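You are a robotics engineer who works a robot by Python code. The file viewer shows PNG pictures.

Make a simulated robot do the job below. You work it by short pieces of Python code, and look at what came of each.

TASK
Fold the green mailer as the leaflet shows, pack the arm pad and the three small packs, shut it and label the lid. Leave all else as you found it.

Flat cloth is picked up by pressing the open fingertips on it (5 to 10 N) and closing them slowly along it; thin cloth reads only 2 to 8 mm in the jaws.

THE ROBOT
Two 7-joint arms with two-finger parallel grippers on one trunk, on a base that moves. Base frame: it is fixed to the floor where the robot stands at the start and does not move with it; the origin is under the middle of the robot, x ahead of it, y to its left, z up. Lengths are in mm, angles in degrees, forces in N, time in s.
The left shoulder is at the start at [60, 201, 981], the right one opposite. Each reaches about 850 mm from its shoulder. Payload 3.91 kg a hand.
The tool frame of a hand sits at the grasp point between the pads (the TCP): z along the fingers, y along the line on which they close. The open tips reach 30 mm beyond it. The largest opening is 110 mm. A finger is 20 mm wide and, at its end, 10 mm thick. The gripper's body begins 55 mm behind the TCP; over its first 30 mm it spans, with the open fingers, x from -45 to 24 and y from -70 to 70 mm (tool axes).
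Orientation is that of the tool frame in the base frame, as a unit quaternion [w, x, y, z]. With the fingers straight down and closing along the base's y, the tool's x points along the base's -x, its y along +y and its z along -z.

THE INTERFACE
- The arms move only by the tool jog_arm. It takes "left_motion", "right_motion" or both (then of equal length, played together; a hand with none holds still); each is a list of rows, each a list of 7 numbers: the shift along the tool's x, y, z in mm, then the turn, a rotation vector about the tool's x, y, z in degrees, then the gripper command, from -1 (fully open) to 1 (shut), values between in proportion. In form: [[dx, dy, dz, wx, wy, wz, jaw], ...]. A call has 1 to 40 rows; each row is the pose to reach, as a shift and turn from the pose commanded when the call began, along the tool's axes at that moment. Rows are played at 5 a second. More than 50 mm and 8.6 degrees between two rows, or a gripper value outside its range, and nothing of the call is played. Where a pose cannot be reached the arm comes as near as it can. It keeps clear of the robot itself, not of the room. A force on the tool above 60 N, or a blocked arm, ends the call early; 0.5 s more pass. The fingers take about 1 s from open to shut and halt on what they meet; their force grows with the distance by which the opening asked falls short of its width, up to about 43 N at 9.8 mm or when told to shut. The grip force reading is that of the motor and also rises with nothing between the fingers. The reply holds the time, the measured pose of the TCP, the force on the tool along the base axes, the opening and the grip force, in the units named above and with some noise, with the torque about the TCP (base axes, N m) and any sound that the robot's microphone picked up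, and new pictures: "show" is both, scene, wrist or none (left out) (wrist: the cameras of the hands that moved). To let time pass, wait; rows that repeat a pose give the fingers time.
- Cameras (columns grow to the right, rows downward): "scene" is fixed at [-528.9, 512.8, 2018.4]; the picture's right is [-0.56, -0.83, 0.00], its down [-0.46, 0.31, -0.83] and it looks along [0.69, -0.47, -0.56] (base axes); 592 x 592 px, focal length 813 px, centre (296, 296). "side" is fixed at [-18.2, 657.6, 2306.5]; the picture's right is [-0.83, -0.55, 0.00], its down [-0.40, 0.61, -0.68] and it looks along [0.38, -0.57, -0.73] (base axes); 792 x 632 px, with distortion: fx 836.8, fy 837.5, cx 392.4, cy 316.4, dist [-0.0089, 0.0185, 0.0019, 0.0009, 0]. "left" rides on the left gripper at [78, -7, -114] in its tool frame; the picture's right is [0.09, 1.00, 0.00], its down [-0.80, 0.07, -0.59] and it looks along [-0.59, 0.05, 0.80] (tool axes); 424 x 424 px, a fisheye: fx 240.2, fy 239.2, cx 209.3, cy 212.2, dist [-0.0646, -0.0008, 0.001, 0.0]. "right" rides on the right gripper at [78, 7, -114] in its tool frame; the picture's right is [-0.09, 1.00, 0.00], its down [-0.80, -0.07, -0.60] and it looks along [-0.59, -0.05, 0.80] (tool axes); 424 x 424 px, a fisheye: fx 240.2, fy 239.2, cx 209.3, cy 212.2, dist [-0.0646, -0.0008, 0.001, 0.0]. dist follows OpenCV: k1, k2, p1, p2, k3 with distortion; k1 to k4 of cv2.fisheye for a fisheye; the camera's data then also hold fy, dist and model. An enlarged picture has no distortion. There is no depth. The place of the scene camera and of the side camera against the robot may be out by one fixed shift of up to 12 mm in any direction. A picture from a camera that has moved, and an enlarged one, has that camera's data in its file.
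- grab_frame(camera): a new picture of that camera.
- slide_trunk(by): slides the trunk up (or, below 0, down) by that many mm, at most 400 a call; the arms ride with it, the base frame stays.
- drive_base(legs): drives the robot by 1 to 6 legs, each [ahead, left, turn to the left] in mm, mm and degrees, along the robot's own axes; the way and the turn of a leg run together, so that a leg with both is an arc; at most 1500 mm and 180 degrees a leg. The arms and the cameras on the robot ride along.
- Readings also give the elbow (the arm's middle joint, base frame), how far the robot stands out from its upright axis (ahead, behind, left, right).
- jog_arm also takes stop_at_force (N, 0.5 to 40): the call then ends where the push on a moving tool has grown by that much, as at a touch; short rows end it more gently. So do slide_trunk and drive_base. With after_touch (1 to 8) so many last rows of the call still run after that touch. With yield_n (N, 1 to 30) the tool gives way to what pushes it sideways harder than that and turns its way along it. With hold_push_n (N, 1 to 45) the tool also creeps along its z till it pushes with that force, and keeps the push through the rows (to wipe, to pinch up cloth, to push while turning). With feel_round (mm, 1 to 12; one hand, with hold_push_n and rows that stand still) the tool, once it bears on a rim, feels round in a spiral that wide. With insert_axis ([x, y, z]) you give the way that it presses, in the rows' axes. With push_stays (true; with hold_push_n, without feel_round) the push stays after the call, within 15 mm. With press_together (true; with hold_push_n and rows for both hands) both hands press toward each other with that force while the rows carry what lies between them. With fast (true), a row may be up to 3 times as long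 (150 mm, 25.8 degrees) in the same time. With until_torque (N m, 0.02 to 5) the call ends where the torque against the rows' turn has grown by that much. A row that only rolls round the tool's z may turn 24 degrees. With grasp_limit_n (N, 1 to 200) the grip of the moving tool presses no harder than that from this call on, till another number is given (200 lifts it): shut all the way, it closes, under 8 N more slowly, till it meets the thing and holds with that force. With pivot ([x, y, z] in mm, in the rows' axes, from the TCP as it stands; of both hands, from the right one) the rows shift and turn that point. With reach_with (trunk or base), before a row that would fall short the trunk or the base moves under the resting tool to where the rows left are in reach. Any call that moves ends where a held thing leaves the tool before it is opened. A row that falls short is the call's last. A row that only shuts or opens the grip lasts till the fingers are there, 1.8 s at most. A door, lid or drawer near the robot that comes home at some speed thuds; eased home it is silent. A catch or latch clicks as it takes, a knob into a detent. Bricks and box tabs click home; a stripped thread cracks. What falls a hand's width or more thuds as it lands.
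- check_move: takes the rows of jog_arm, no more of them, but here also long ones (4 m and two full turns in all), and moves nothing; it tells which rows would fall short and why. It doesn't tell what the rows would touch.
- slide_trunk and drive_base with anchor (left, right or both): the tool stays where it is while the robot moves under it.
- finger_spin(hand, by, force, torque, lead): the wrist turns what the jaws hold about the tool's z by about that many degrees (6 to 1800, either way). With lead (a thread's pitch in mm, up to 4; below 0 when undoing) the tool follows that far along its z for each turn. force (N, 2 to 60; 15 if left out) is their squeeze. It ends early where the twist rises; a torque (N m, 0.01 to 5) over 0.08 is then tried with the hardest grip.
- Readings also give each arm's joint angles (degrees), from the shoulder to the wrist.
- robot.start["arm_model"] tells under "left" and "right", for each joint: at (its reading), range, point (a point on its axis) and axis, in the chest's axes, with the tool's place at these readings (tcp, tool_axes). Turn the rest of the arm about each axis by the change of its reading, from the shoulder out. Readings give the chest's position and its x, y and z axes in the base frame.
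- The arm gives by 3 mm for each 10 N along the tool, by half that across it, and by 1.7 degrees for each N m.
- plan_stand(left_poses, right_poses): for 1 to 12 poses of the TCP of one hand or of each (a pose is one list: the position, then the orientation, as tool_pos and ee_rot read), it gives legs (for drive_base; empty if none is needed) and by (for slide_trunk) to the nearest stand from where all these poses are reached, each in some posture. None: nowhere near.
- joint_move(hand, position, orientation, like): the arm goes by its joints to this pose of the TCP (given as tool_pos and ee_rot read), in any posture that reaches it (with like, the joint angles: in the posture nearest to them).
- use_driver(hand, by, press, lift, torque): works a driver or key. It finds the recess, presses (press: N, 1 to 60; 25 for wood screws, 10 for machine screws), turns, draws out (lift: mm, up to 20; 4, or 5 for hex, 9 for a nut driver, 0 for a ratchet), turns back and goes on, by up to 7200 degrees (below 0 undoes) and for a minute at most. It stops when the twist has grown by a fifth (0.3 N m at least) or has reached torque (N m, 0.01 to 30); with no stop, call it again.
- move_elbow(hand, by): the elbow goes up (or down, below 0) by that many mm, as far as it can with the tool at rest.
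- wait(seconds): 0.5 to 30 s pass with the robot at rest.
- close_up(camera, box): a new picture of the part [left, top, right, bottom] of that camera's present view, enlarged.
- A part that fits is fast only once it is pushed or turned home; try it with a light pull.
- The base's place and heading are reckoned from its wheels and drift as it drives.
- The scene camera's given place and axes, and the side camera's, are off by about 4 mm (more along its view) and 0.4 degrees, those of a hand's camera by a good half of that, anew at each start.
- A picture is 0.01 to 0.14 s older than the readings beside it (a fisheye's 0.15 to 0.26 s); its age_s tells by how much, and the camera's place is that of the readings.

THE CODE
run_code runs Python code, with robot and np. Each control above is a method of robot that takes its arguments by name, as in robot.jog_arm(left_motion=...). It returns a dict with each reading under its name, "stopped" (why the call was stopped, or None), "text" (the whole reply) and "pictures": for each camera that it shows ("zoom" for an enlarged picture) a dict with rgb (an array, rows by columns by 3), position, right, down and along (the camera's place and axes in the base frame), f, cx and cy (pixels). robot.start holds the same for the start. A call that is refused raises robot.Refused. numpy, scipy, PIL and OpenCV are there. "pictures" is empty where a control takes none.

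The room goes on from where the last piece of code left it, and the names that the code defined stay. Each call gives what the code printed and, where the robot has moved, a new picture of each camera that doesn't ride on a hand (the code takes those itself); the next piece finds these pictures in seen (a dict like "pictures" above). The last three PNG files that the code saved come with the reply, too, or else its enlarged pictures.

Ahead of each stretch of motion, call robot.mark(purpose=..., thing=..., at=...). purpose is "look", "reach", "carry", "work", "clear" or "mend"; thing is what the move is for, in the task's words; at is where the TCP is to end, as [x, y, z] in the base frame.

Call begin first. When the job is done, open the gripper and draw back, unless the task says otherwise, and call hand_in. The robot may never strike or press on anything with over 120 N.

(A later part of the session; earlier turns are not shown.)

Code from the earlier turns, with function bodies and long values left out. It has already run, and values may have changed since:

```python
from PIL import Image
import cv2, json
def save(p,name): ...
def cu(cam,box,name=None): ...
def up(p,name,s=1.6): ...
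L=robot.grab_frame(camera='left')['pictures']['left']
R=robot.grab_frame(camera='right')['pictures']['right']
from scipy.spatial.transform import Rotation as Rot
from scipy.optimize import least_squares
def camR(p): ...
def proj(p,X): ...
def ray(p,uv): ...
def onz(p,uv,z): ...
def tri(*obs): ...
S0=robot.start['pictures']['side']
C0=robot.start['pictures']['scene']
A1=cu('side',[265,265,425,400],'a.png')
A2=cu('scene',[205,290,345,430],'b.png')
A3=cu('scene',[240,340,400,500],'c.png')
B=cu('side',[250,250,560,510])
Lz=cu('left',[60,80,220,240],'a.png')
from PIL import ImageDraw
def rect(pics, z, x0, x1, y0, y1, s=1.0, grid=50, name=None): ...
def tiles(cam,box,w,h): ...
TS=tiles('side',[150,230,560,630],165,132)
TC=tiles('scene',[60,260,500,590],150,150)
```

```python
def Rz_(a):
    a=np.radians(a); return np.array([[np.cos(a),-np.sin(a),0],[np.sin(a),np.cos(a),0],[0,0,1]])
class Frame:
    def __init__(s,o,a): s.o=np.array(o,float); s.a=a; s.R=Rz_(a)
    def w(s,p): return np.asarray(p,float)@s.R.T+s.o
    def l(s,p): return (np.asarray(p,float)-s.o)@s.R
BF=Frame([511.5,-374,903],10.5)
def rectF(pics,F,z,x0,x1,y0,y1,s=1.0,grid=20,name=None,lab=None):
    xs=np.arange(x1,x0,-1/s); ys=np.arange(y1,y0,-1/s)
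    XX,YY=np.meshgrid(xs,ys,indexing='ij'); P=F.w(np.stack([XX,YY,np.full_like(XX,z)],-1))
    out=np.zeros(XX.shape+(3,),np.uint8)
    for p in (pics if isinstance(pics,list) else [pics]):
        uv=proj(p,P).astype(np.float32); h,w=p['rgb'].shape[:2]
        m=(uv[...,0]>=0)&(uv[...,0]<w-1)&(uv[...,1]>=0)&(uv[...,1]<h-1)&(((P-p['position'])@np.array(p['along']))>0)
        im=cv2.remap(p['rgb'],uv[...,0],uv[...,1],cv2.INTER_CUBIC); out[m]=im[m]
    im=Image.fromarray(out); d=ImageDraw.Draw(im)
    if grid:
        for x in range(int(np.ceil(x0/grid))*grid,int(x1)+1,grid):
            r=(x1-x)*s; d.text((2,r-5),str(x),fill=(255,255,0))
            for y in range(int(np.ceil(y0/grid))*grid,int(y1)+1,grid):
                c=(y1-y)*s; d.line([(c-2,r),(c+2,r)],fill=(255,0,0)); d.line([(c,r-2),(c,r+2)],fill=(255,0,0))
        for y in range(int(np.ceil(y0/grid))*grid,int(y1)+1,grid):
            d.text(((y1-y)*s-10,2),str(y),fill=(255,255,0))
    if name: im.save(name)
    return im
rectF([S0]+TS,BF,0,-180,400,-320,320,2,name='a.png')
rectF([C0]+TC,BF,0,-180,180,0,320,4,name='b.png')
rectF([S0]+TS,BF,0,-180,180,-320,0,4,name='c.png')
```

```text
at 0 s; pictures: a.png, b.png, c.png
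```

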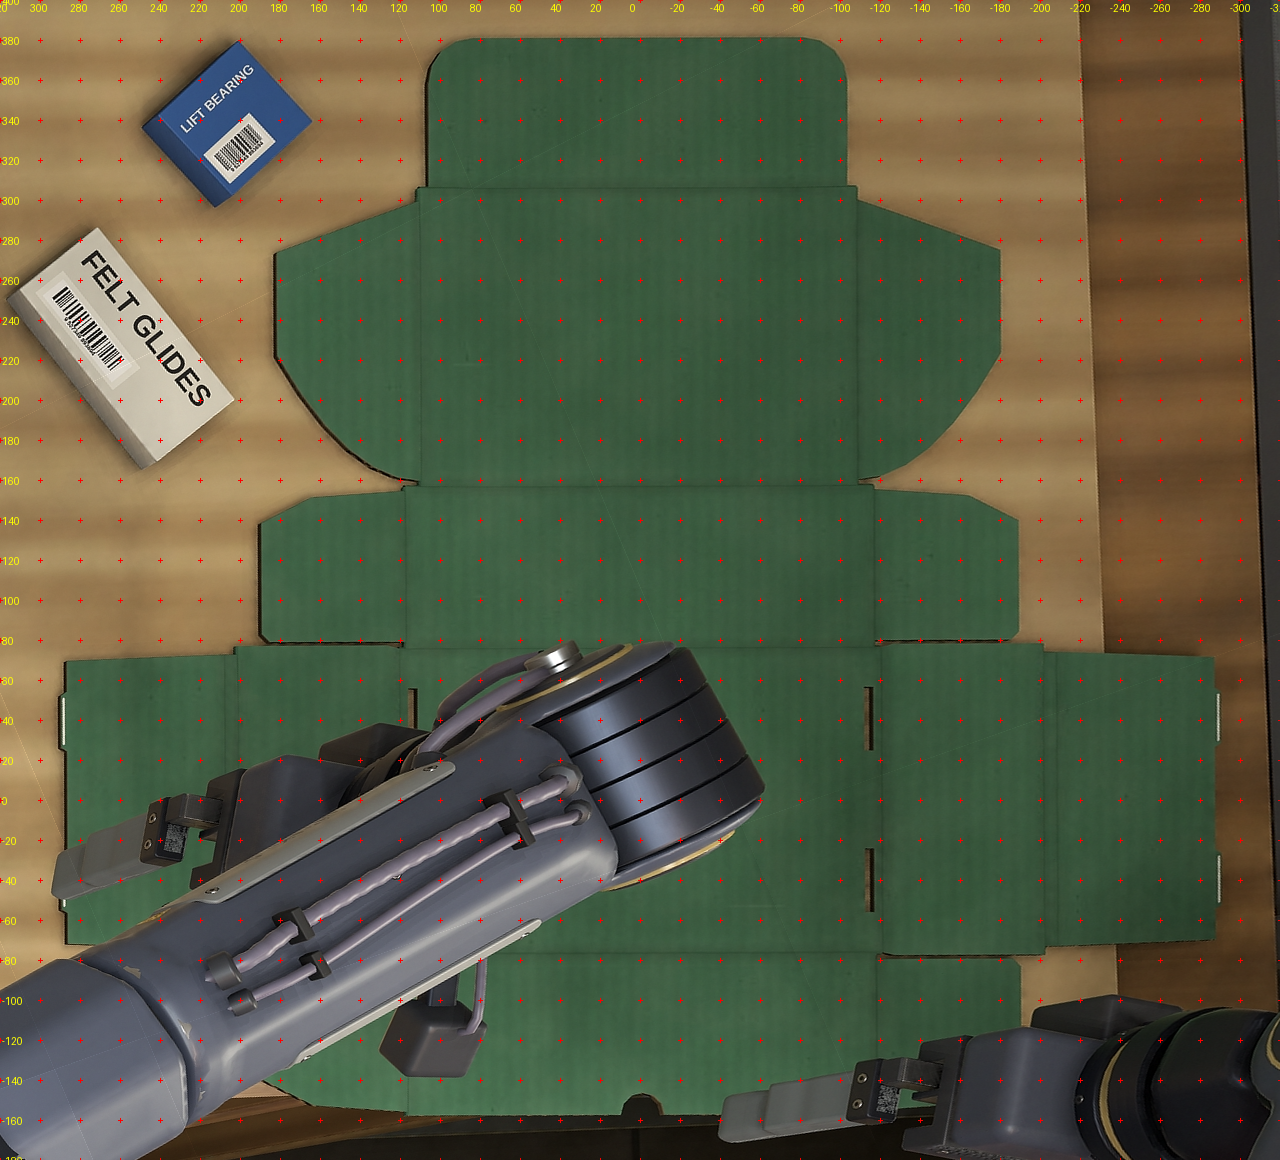

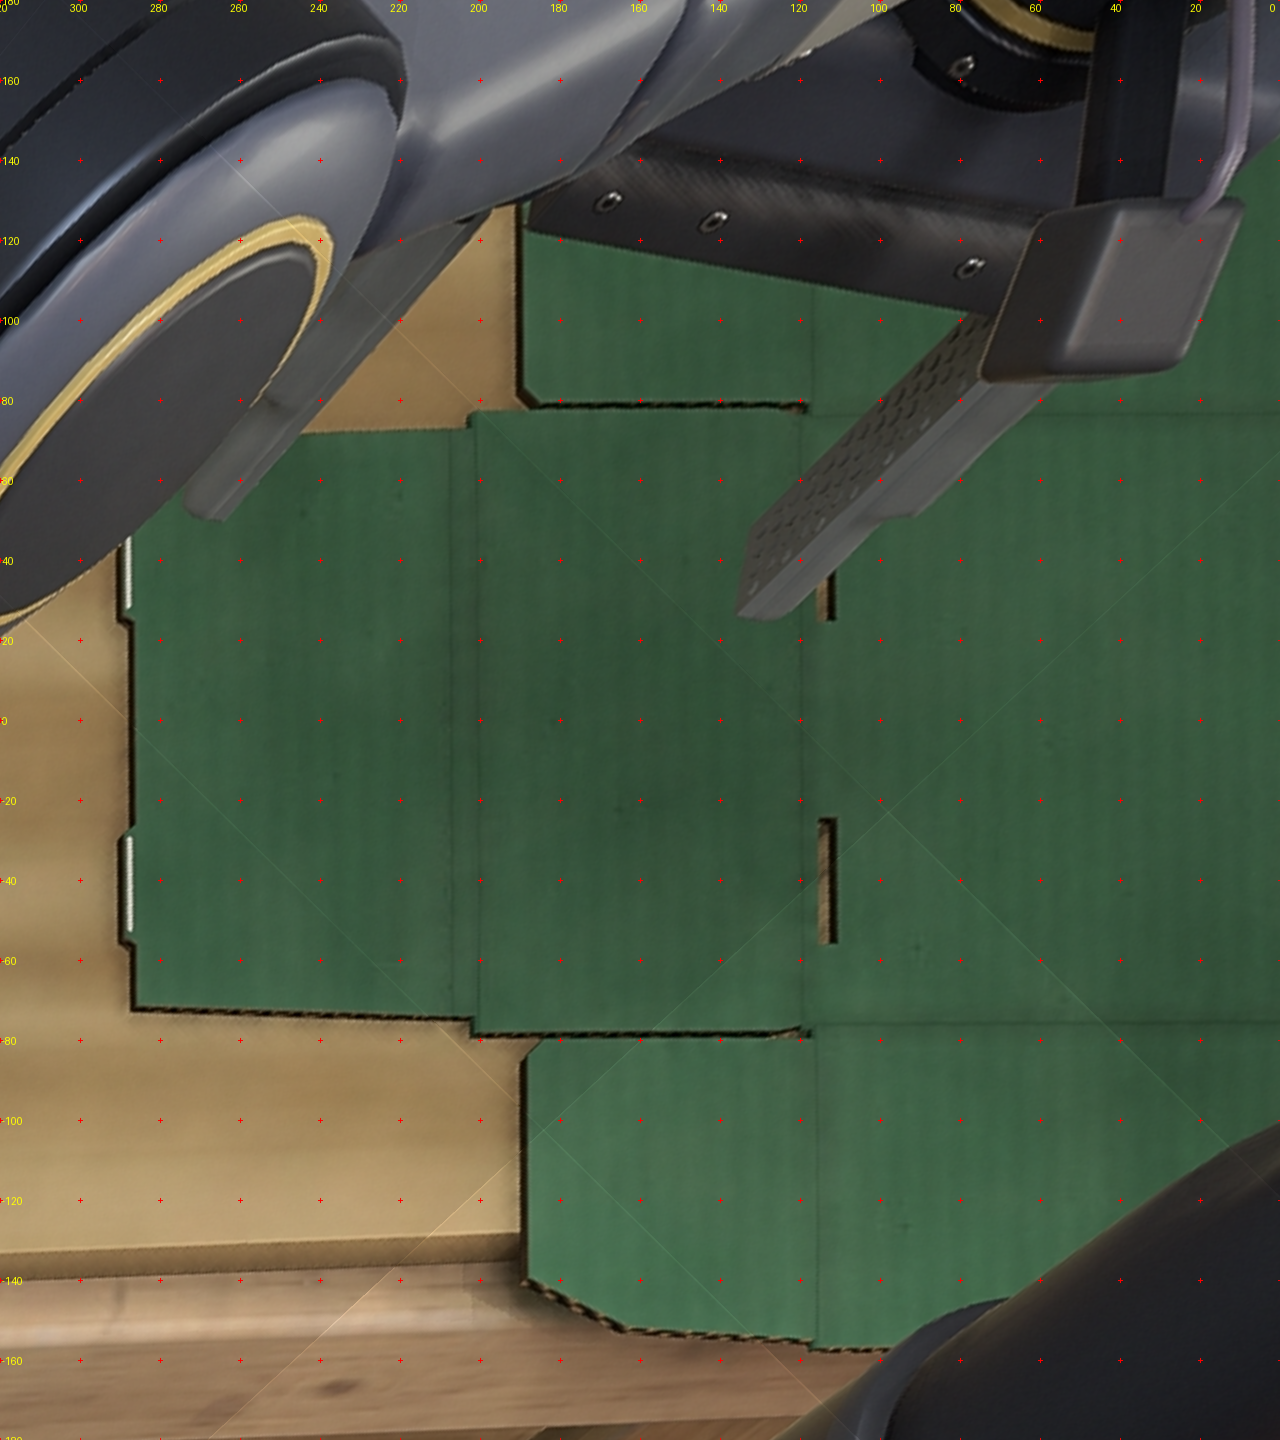

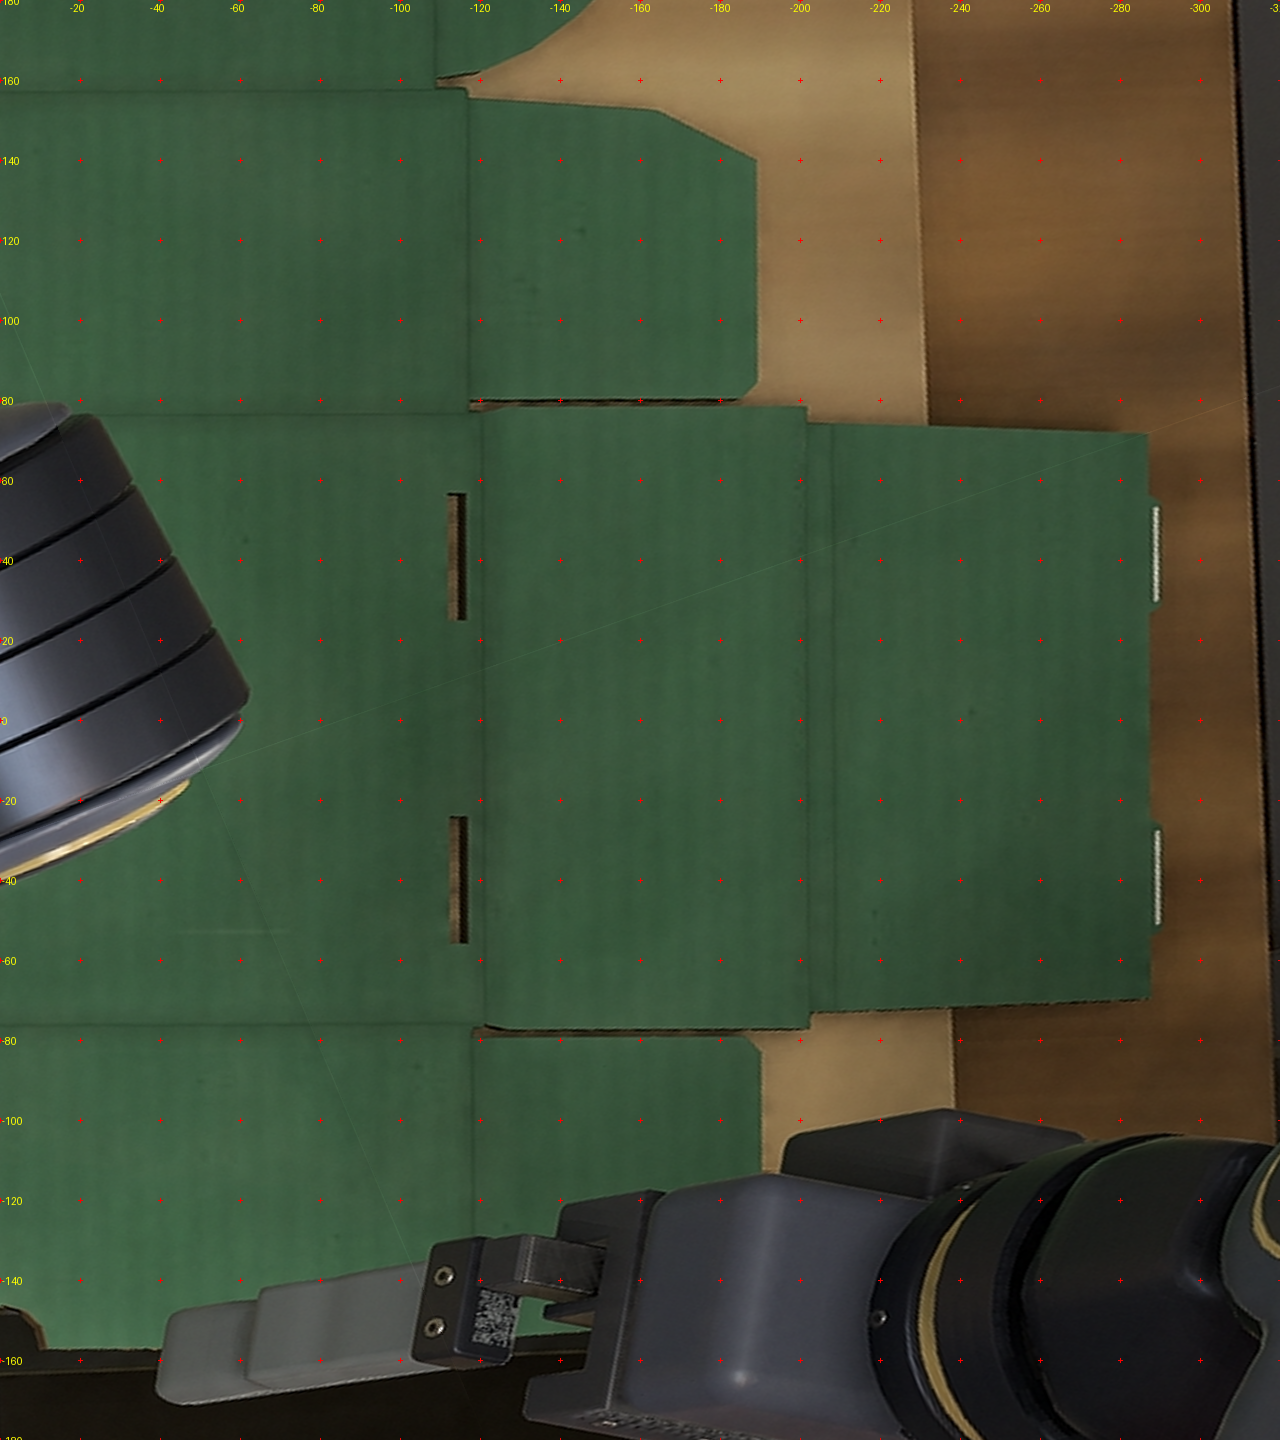

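```python
D1=cu('side',[225,465,360,580],'a.png'); D2=cu('scene',[90,390,195,495],'b.png')
E1=cu('side',[440,200,792,632],'c.png')
```

```text
at 0 s; pictures: a.png, b.png, c.png
```

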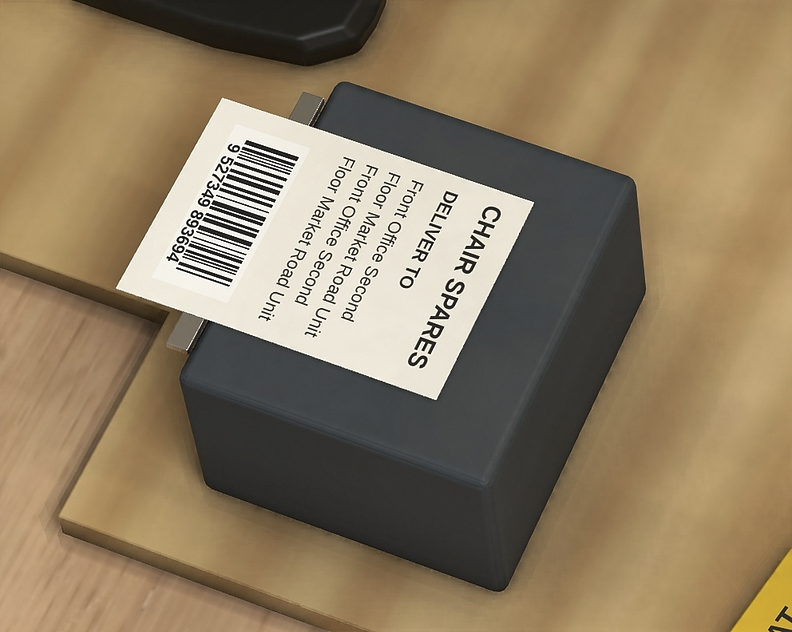

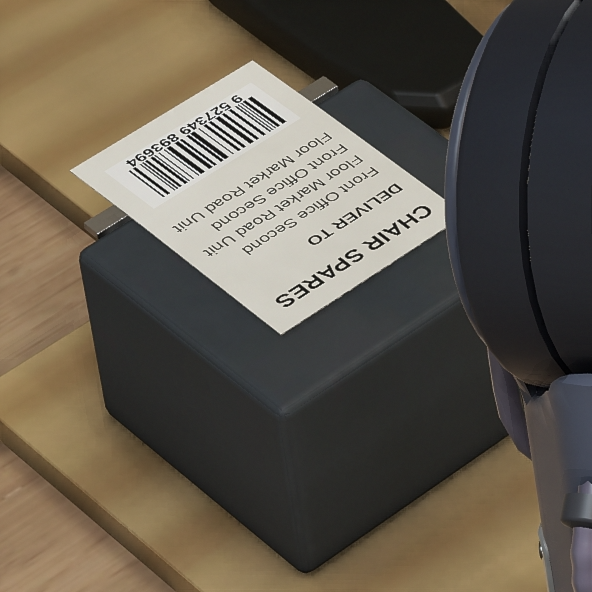

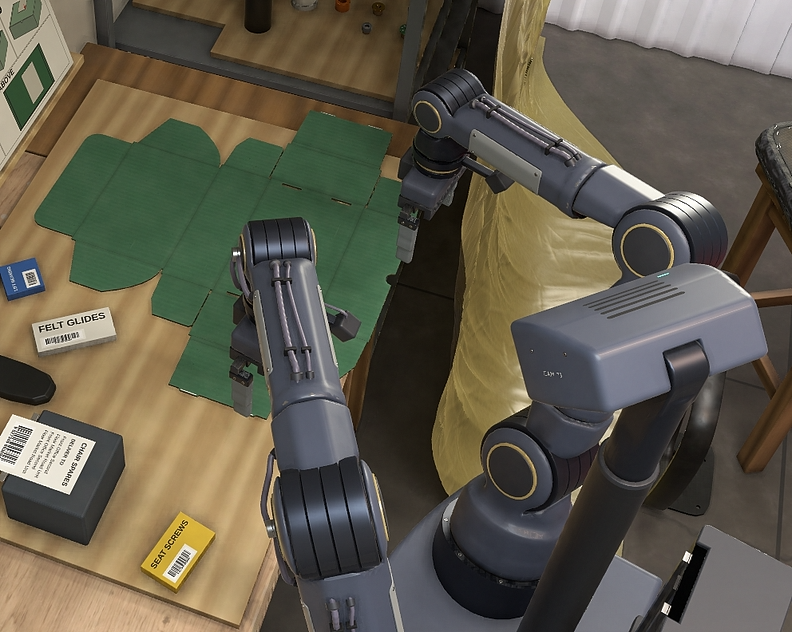

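```python
E2=cu('scene',[280,280,592,592],'a.png')
E3=cu('right',[0,0,260,260]); up(E3,'b.png',2)
E4=cu('left',[0,0,320,200]); up(E4,'c.png',2)
```

```text
at 0 s; pictures: a.png, b.png, c.png
```

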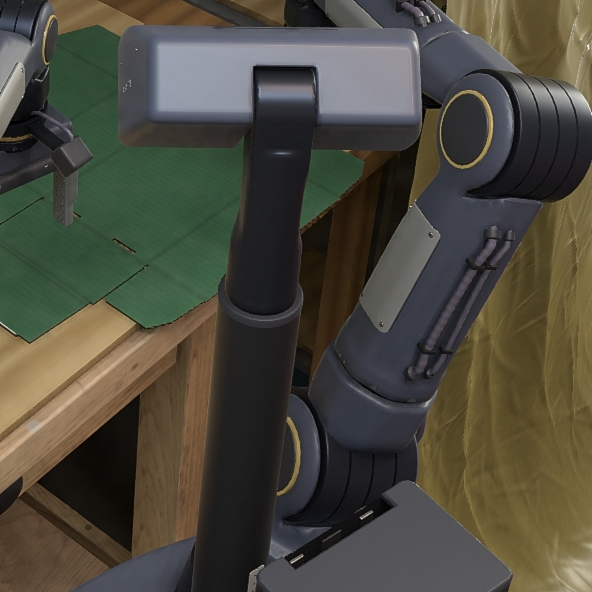

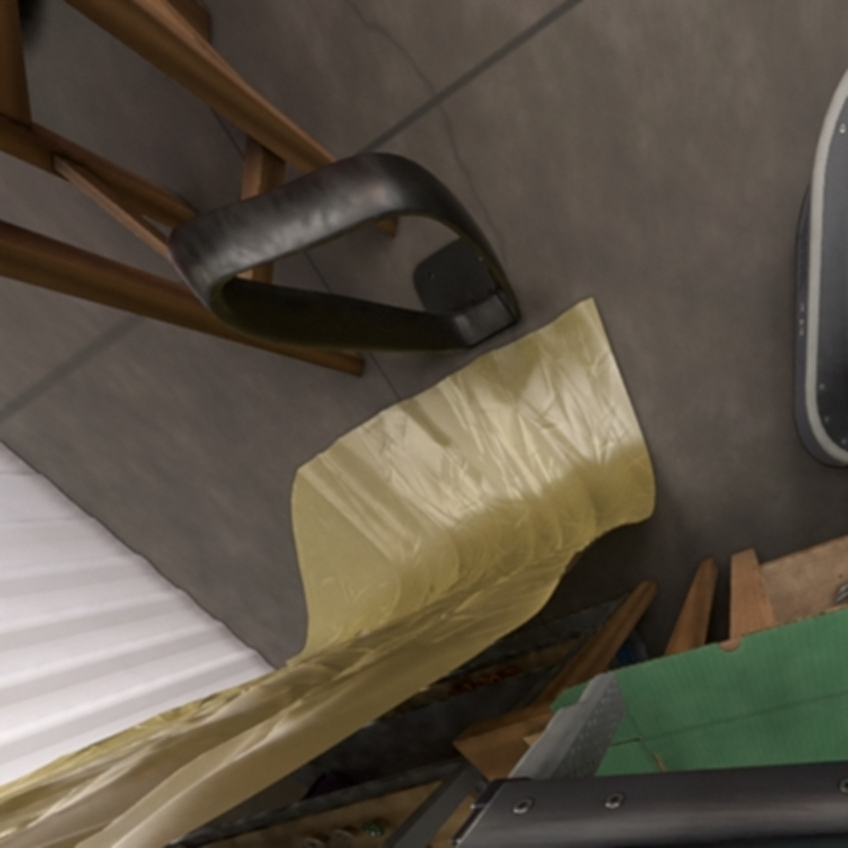

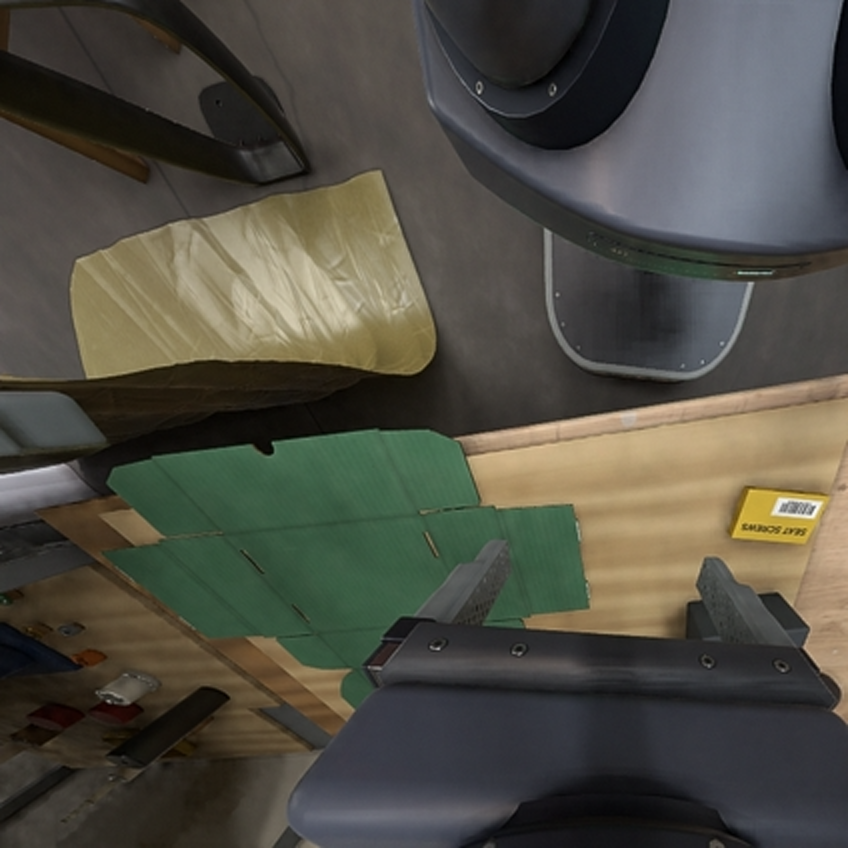

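```python
print('tarp corner',tri((E3,(592/2,298/2)),(E4,(382/2,170/2))), onz(E3,(592/2,298/2),0), onz(E4,(382/2,170/2),0))
print('tarp edge',onz(E3,(655/2,490/2),0), onz(E4,(436/2,340/2),0), onz(E1,(432,440),0))
print('label')
for a,b in [((222,98),(254,60)),((116,289),(70,168)),((436,400),(281,335))]:
    print(tri((D1,a),(D2,b)))
print('plate',tri((D1,(166,346)),(D2,(84,222))),tri((D1,(304,92)),(D2,(324,77))))
print('disp bottom',tri((D1,(500,591)),(D2,(307,573))),tri((D1,(207,488)),(D2,(107,413))))
print('board corner',tri((D1,(60,519)),(D2,(-8,398))))
# shelf post
print('post',tri((S0,(529,283)),(C0,(500,296))))
for z in (0,500,900,1100,1300,1600):
    print(z,onz(S0,(538,160),z),onz(C0,(520,110),z))
rect([R],0,-400,800,-1400,300,0.6,grid=100,name='a.png')
rect([L],0,-400,800,-1400,300,0.6,grid=100,name='b.png')
```

```text
tarp corner (array([-117.8, -680.4,  -33. ]), array([0.7, 0.7])) [-107.3 -672.6    0. ] [-107.6 -664.3    0. ]
tarp edge [ 246.9 -610.2    0. ] [ 198.  -612.6    0. ] [ 328.9 -747.3    0. ]
label
(array([638.1, 101.9, 973. ]), array([0.5, 0.5]))
(array([620.2, 176.6, 975. ]), array([0.6, 0.6]))
(array([510.1, 151. , 974.2]), array([0.2, 0.2]))
plate (array([593.9, 183. , 974.2]), array([0.7, 0.7])) (array([616.5,  85.5, 973.2]), array([0.1, 0.1]))
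disp bottom (array([480.7, 164.6, 899.5]), array([0.6, 0.6])) (array([583.2, 189.4, 899.6]), array([0.3, 0.3]))
board corner (array([622.3, 218.3, 887.9]), array([2.9, 2.9]))
post (array([ 447.2, -643.4, 1016.7]), array([37.8, 37.8]))
0 [ 1148.8 -2315.8     0. ] [ 3001.7 -3702.6     0. ]
500 [  895.8 -1671.3   500. ] [ 2127.1 -2658.3   500. ]
900 [  693.4 -1155.6   900. ] [ 1427.4 -1822.9   900. ]
1100 [ 592.2 -897.8 1100. ] [ 1077.6 -1405.2  1100. ]
1300 [ 491.1 -639.9 1300. ] [ 727.7 -987.6 1300. ]
1600 [ 339.3 -253.2 1600. ] [ 203. -361. 1600.]
at 0 s; pictures: a.png, b.png
```

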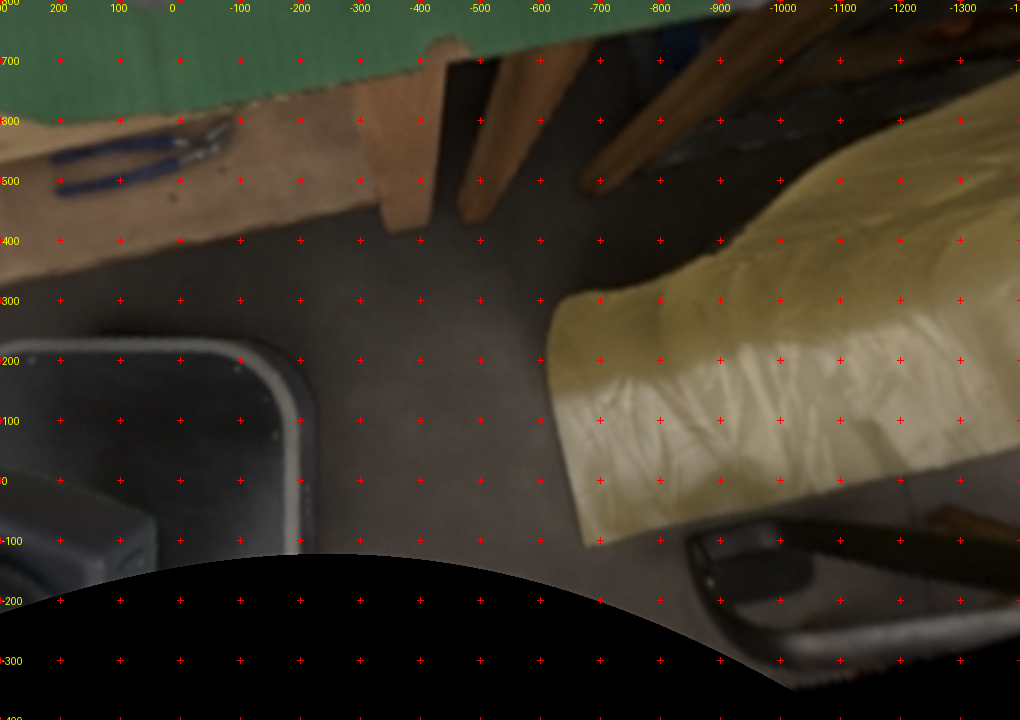

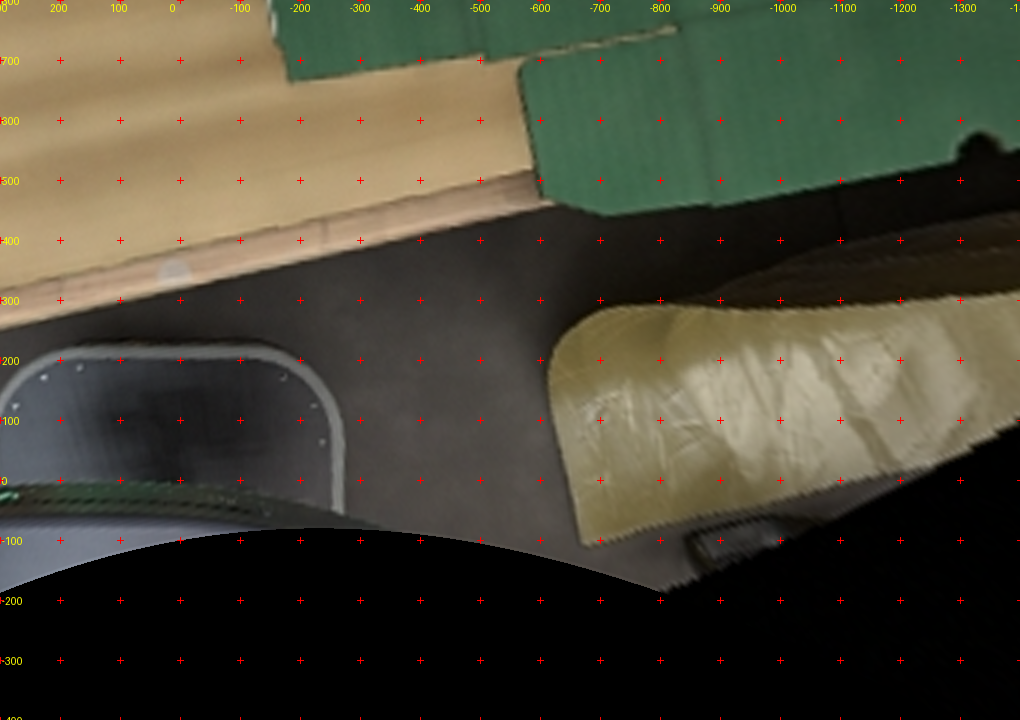

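```python
def curve_match(pA,ptsA,pB,ptsB):
    ptsB=np.array(ptsB,float); t=np.linspace(0,len(ptsB)-1,300)
    cb=np.stack([np.interp(t,range(len(ptsB)),ptsB[:,i]) for i in (0,1)],-1)
    for a in ptsA:
        res=[tri((pA,a),(pB,b)) for b in cb]; k=int(np.argmin([r[1][0] for r in res])); print(a,res[k])
F1=cu('side',[480,0,792,316],'a.png'); F2=cu('scene',[300,0,592,292],'b.png')
curve_match(S0,[(643,10),(622,110),(600,215),(585,300),(566,380)],C0,[(553,10),(535,100),(522,220),(515,290),(497,470)])
print('post')
curve_match(S0,[(562,20),(552,100),(541,180),(530,265)],C0,[(541,10),(523,130),(502,280)])
print('leaflet',tri((S0,(132,262)),(C0,(69,155))),tri((S0,(254,120)),(C0,(236,97))),tri((S0,(204,388)),(C0,(114,301))),tri((S0,(303,241)),(C0,(264,227))))
print('ledge',tri((S0,(198,397)),(C0,(107,310))),tri((S0,(308,239)),(C0,(273,227))))
```

```text
(643, 10) (array([ 332.7, -561.9, 1686.1]), array([6.9, 6.9]))
(622, 110) (array([ 317.3, -530.7, 1538.3]), array([0.3, 0.3]))
(600, 215) (array([ 319.9, -555.2, 1297. ]), array([0.2, 0.2]))
(585, 300) (array([ 315.2, -574.1, 1055.6]), array([0.5, 0.5]))
(566, 380) (array([ 327. , -619.7,  734. ]), array([0.7, 0.7]))
post
(562, 20) (array([ 542.7, -783. , 1520. ]), array([0.2, 0.2]))
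(552, 100) (array([ 534. , -775.7, 1350.6]), array([0.4, 0.4]))
(541, 180) (array([ 531.3, -779.5, 1143.2]), array([0.4, 0.4]))
(530, 265) (array([ 461.4, -662.9, 1045.5]), array([34.2, 34.2]))
leaflet (array([ 851.7,   83.6, 1403.4]), array([0., 0.])) (array([ 946.7, -327.1, 1400.8]), array([0.3, 0.3])) (array([ 782.3,   64. , 1111.5]), array([0.2, 0.2])) (array([ 875.5, -348. , 1110.2]), array([2.1, 2.1]))
ledge (array([ 790.6,   77. , 1091. ]), array([1.6, 1.6])) (array([ 880.7, -373.2, 1097.8]), array([0.8, 0.8]))
at 0 s; pictures: a.png, b.png
```

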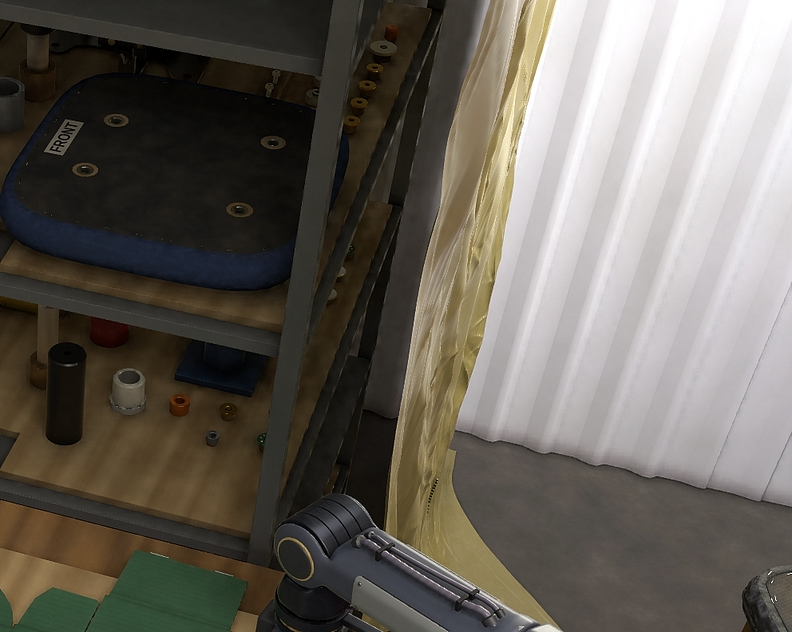

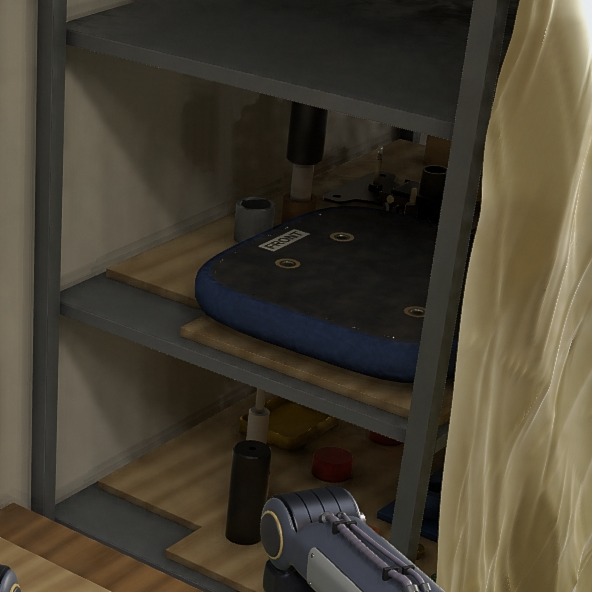

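```python
AM=robot.start['arm_model']
def fk(hand,q,chest,cR=np.eye(3)):
    m=AM[hand]; Rm=np.eye(3); t=np.zeros(3); pts=[]
    for i in range(7):
        p=np.array(m['point'][i]); a=np.array(m['axis'][i]); a=a/np.linalg.norm(a)
        pts.append(Rm@p+t)
        Ri=Rot.from_rotvec(a*np.radians(q[i]-m['at'][i])).as_matrix()
        t=t+Rm@(p-Ri@p); Rm=Rm@Ri
    P=Rm@np.array(m['tcp'])+t; Rt=Rm@np.array(m['tool_axes']).T
    return cR@P+chest, cR@Rt, np.array(pts)@cR.T+chest
def ik(hand,P,Rt,chest,q0,cR=np.eye(3),w=0.05):
    rg=np.array(AM[hand]['range']); q0=np.clip(q0,rg[:,0]+1,rg[:,1]-1)
    def f(q):
        p,R_,_=fk(hand,q,chest,cR)
        return np.r_[p-P,200*Rot.from_matrix(R_@Rt.T).as_rotvec(),w*(q-q0)]
    s=least_squares(f,q0,bounds=(rg[:,0],rg[:,1])); e=f(s.x)
    return s.x,np.linalg.norm(e[:3]),np.degrees(np.linalg.norm(e[3:6])/200),fk(hand,s.x,chest,cR)[2]
R0=np.diag([-1.,1,-1])
def ori(yaw=0,pitch=0,roll=0,F=None):
    # yaw: about z; pitch>0: fingers point ahead (hand leans to its camera side); roll>0: fingers point to the hand's left
    F=F or BF
    return F.R@Rz_(yaw)@Rot.from_euler('y',-pitch,degrees=True).as_matrix()@Rot.from_euler('x',roll,degrees=True).as_matrix()@R0
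for h in ('left','right'):
    pts=np.array(AM[h]['point']); print(np.linalg.norm(pts[3]-pts[1]),np.linalg.norm(pts[5]-pts[3]))
print(BF.l([[318,-555,1297],[315,-574,1055],[317,-531,1538],[532,-779,1143],[790,77,1091],[881,-373,1098]]))
# board and bench edges
rectF([L,Lz,E4],BF,-3,-220,-60,-100,400,2.5,name='a.png')
rectF([C0]+TC,BF,-3,-220,-60,0,400,3,name='b.png')
rectF([R],BF,-3,-220,-60,-100,400,2.5,name='c.png')
print('chest',tri((E4,(470/2,173/2)),(E1,(420,530))))
```

```text
337.9819373871923 311.9977724279454
337.97455525527363 311.95578212304383
[[-223.2 -142.7  394. ]
 [-229.7 -160.8  152. ]
 [-219.9 -118.9  635. ]
 [ -53.6 -402.   240. ]
 [ 356.   392.7  188. ]
 [ 363.5  -66.4  195. ]]
chest (array([ 156. , -186.6,  755. ]), array([32.3, 32.3]))
at 0 s; pictures: a.png, b.png, c.png
```

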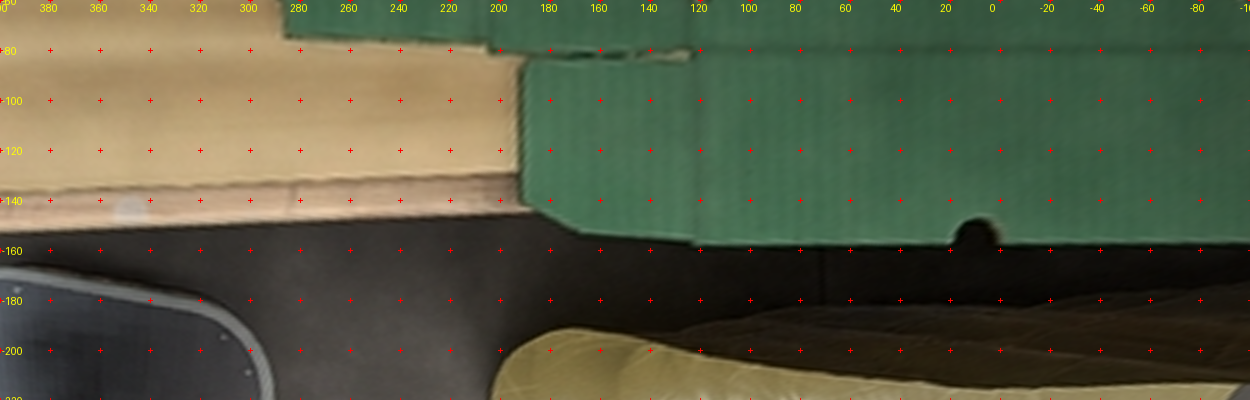

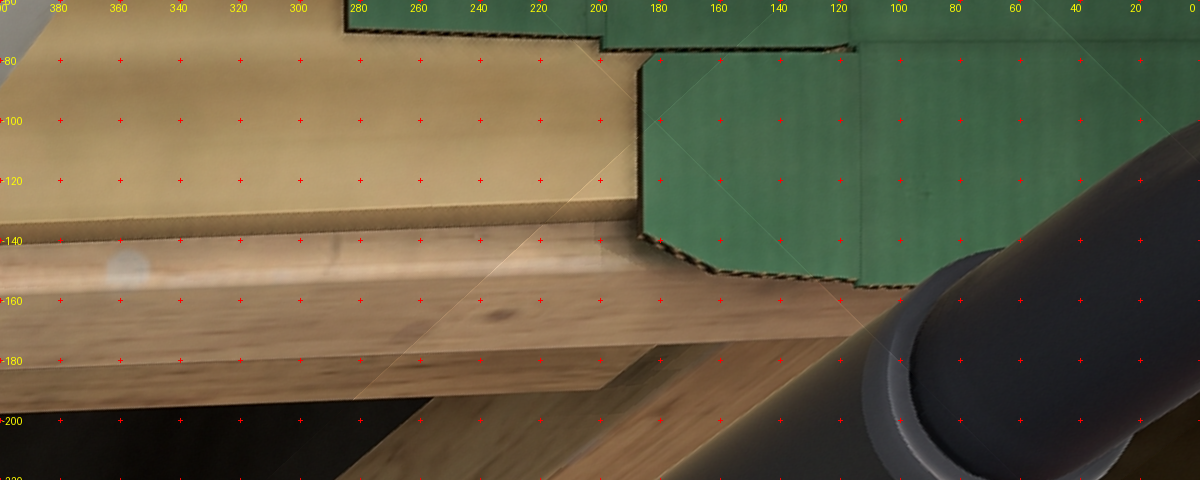

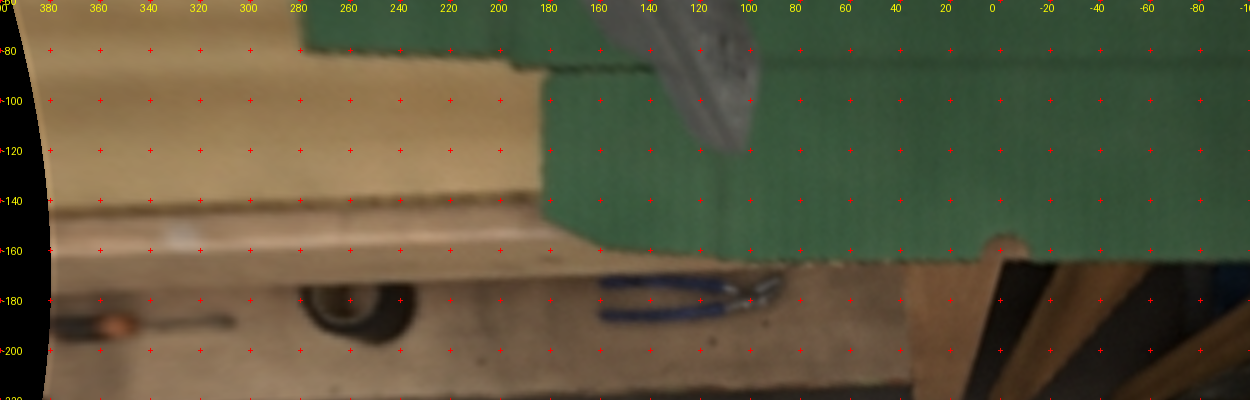

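```python
ST=robot.start
def qR(q): return Rot.from_quat([q[1],q[2],q[3],q[0]]).as_matrix()
def pose(hand,r=None):
    r=r or ST; return np.array(r[hand+'_tool_pos'],float), qR(r[hand+'_ee_rot'])
def finger_lines(P,Rt,w):
    out=[]
    for s in (-1,1):
        y0=s*w/2; y1=s*(w/2+10)
        c=[(-10,y0),(10,y0),(10,y1),(-10,y1)]
        for i in range(4):
            a,b=c[i],c[(i+1)%4]
            out.append([(a[0],a[1],30),(b[0],b[1],30)]); out.append([(a[0],a[1],30),(a[0],a[1],10)])
    return np.array(out,float)@Rt.T+P
def overlay(p,lines,name=None,s=1,col=(255,0,0)):
    im=Image.fromarray(cv2.resize(p['rgb'],None,fx=s,fy=s,interpolation=cv2.INTER_CUBIC)); d=ImageDraw.Draw(im)
    for l in lines:
        uv=(proj(p,np.array(l,float))+0.5)*s-0.5; d.line([tuple(x) for x in uv],fill=col,width=1)
    if name: im.save(name)
    return im
def around(cam,X,half,name=None):
    base={'side':S0,'scene':C0}[cam] if cam in('side','scene') else robot.grab_frame(camera=cam)['pictures'][cam]
    uv=proj(base,X); H,W=base['rgb'].shape[:2]; hx=half*W/H
    u0=np.clip(uv[0]-hx,0,W-2*hx); v0=np.clip(uv[1]-half,0,H-2*half)
    return cu(cam,[int(u0),int(v0),int(u0+2*hx),int(v0+2*half)],name)
PL,RL=pose('left'); PR,RR=pose('right')
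fl=np.concatenate([finger_lines(PL,RL,110),finger_lines(PR,RR,110)])
G1=around('side',PL+[0,60,-20],30); G2=around('side',PR+[0,60,-20],30); G3=around('scene',PL+[0,0,-20],45)
overlay(G1,fl,'a.png'); overlay(G2,fl,'b.png'); overlay(G3,fl,'c.png',1.6)
```

```text
at 0 s; pictures: a.png, b.png, c.png
```

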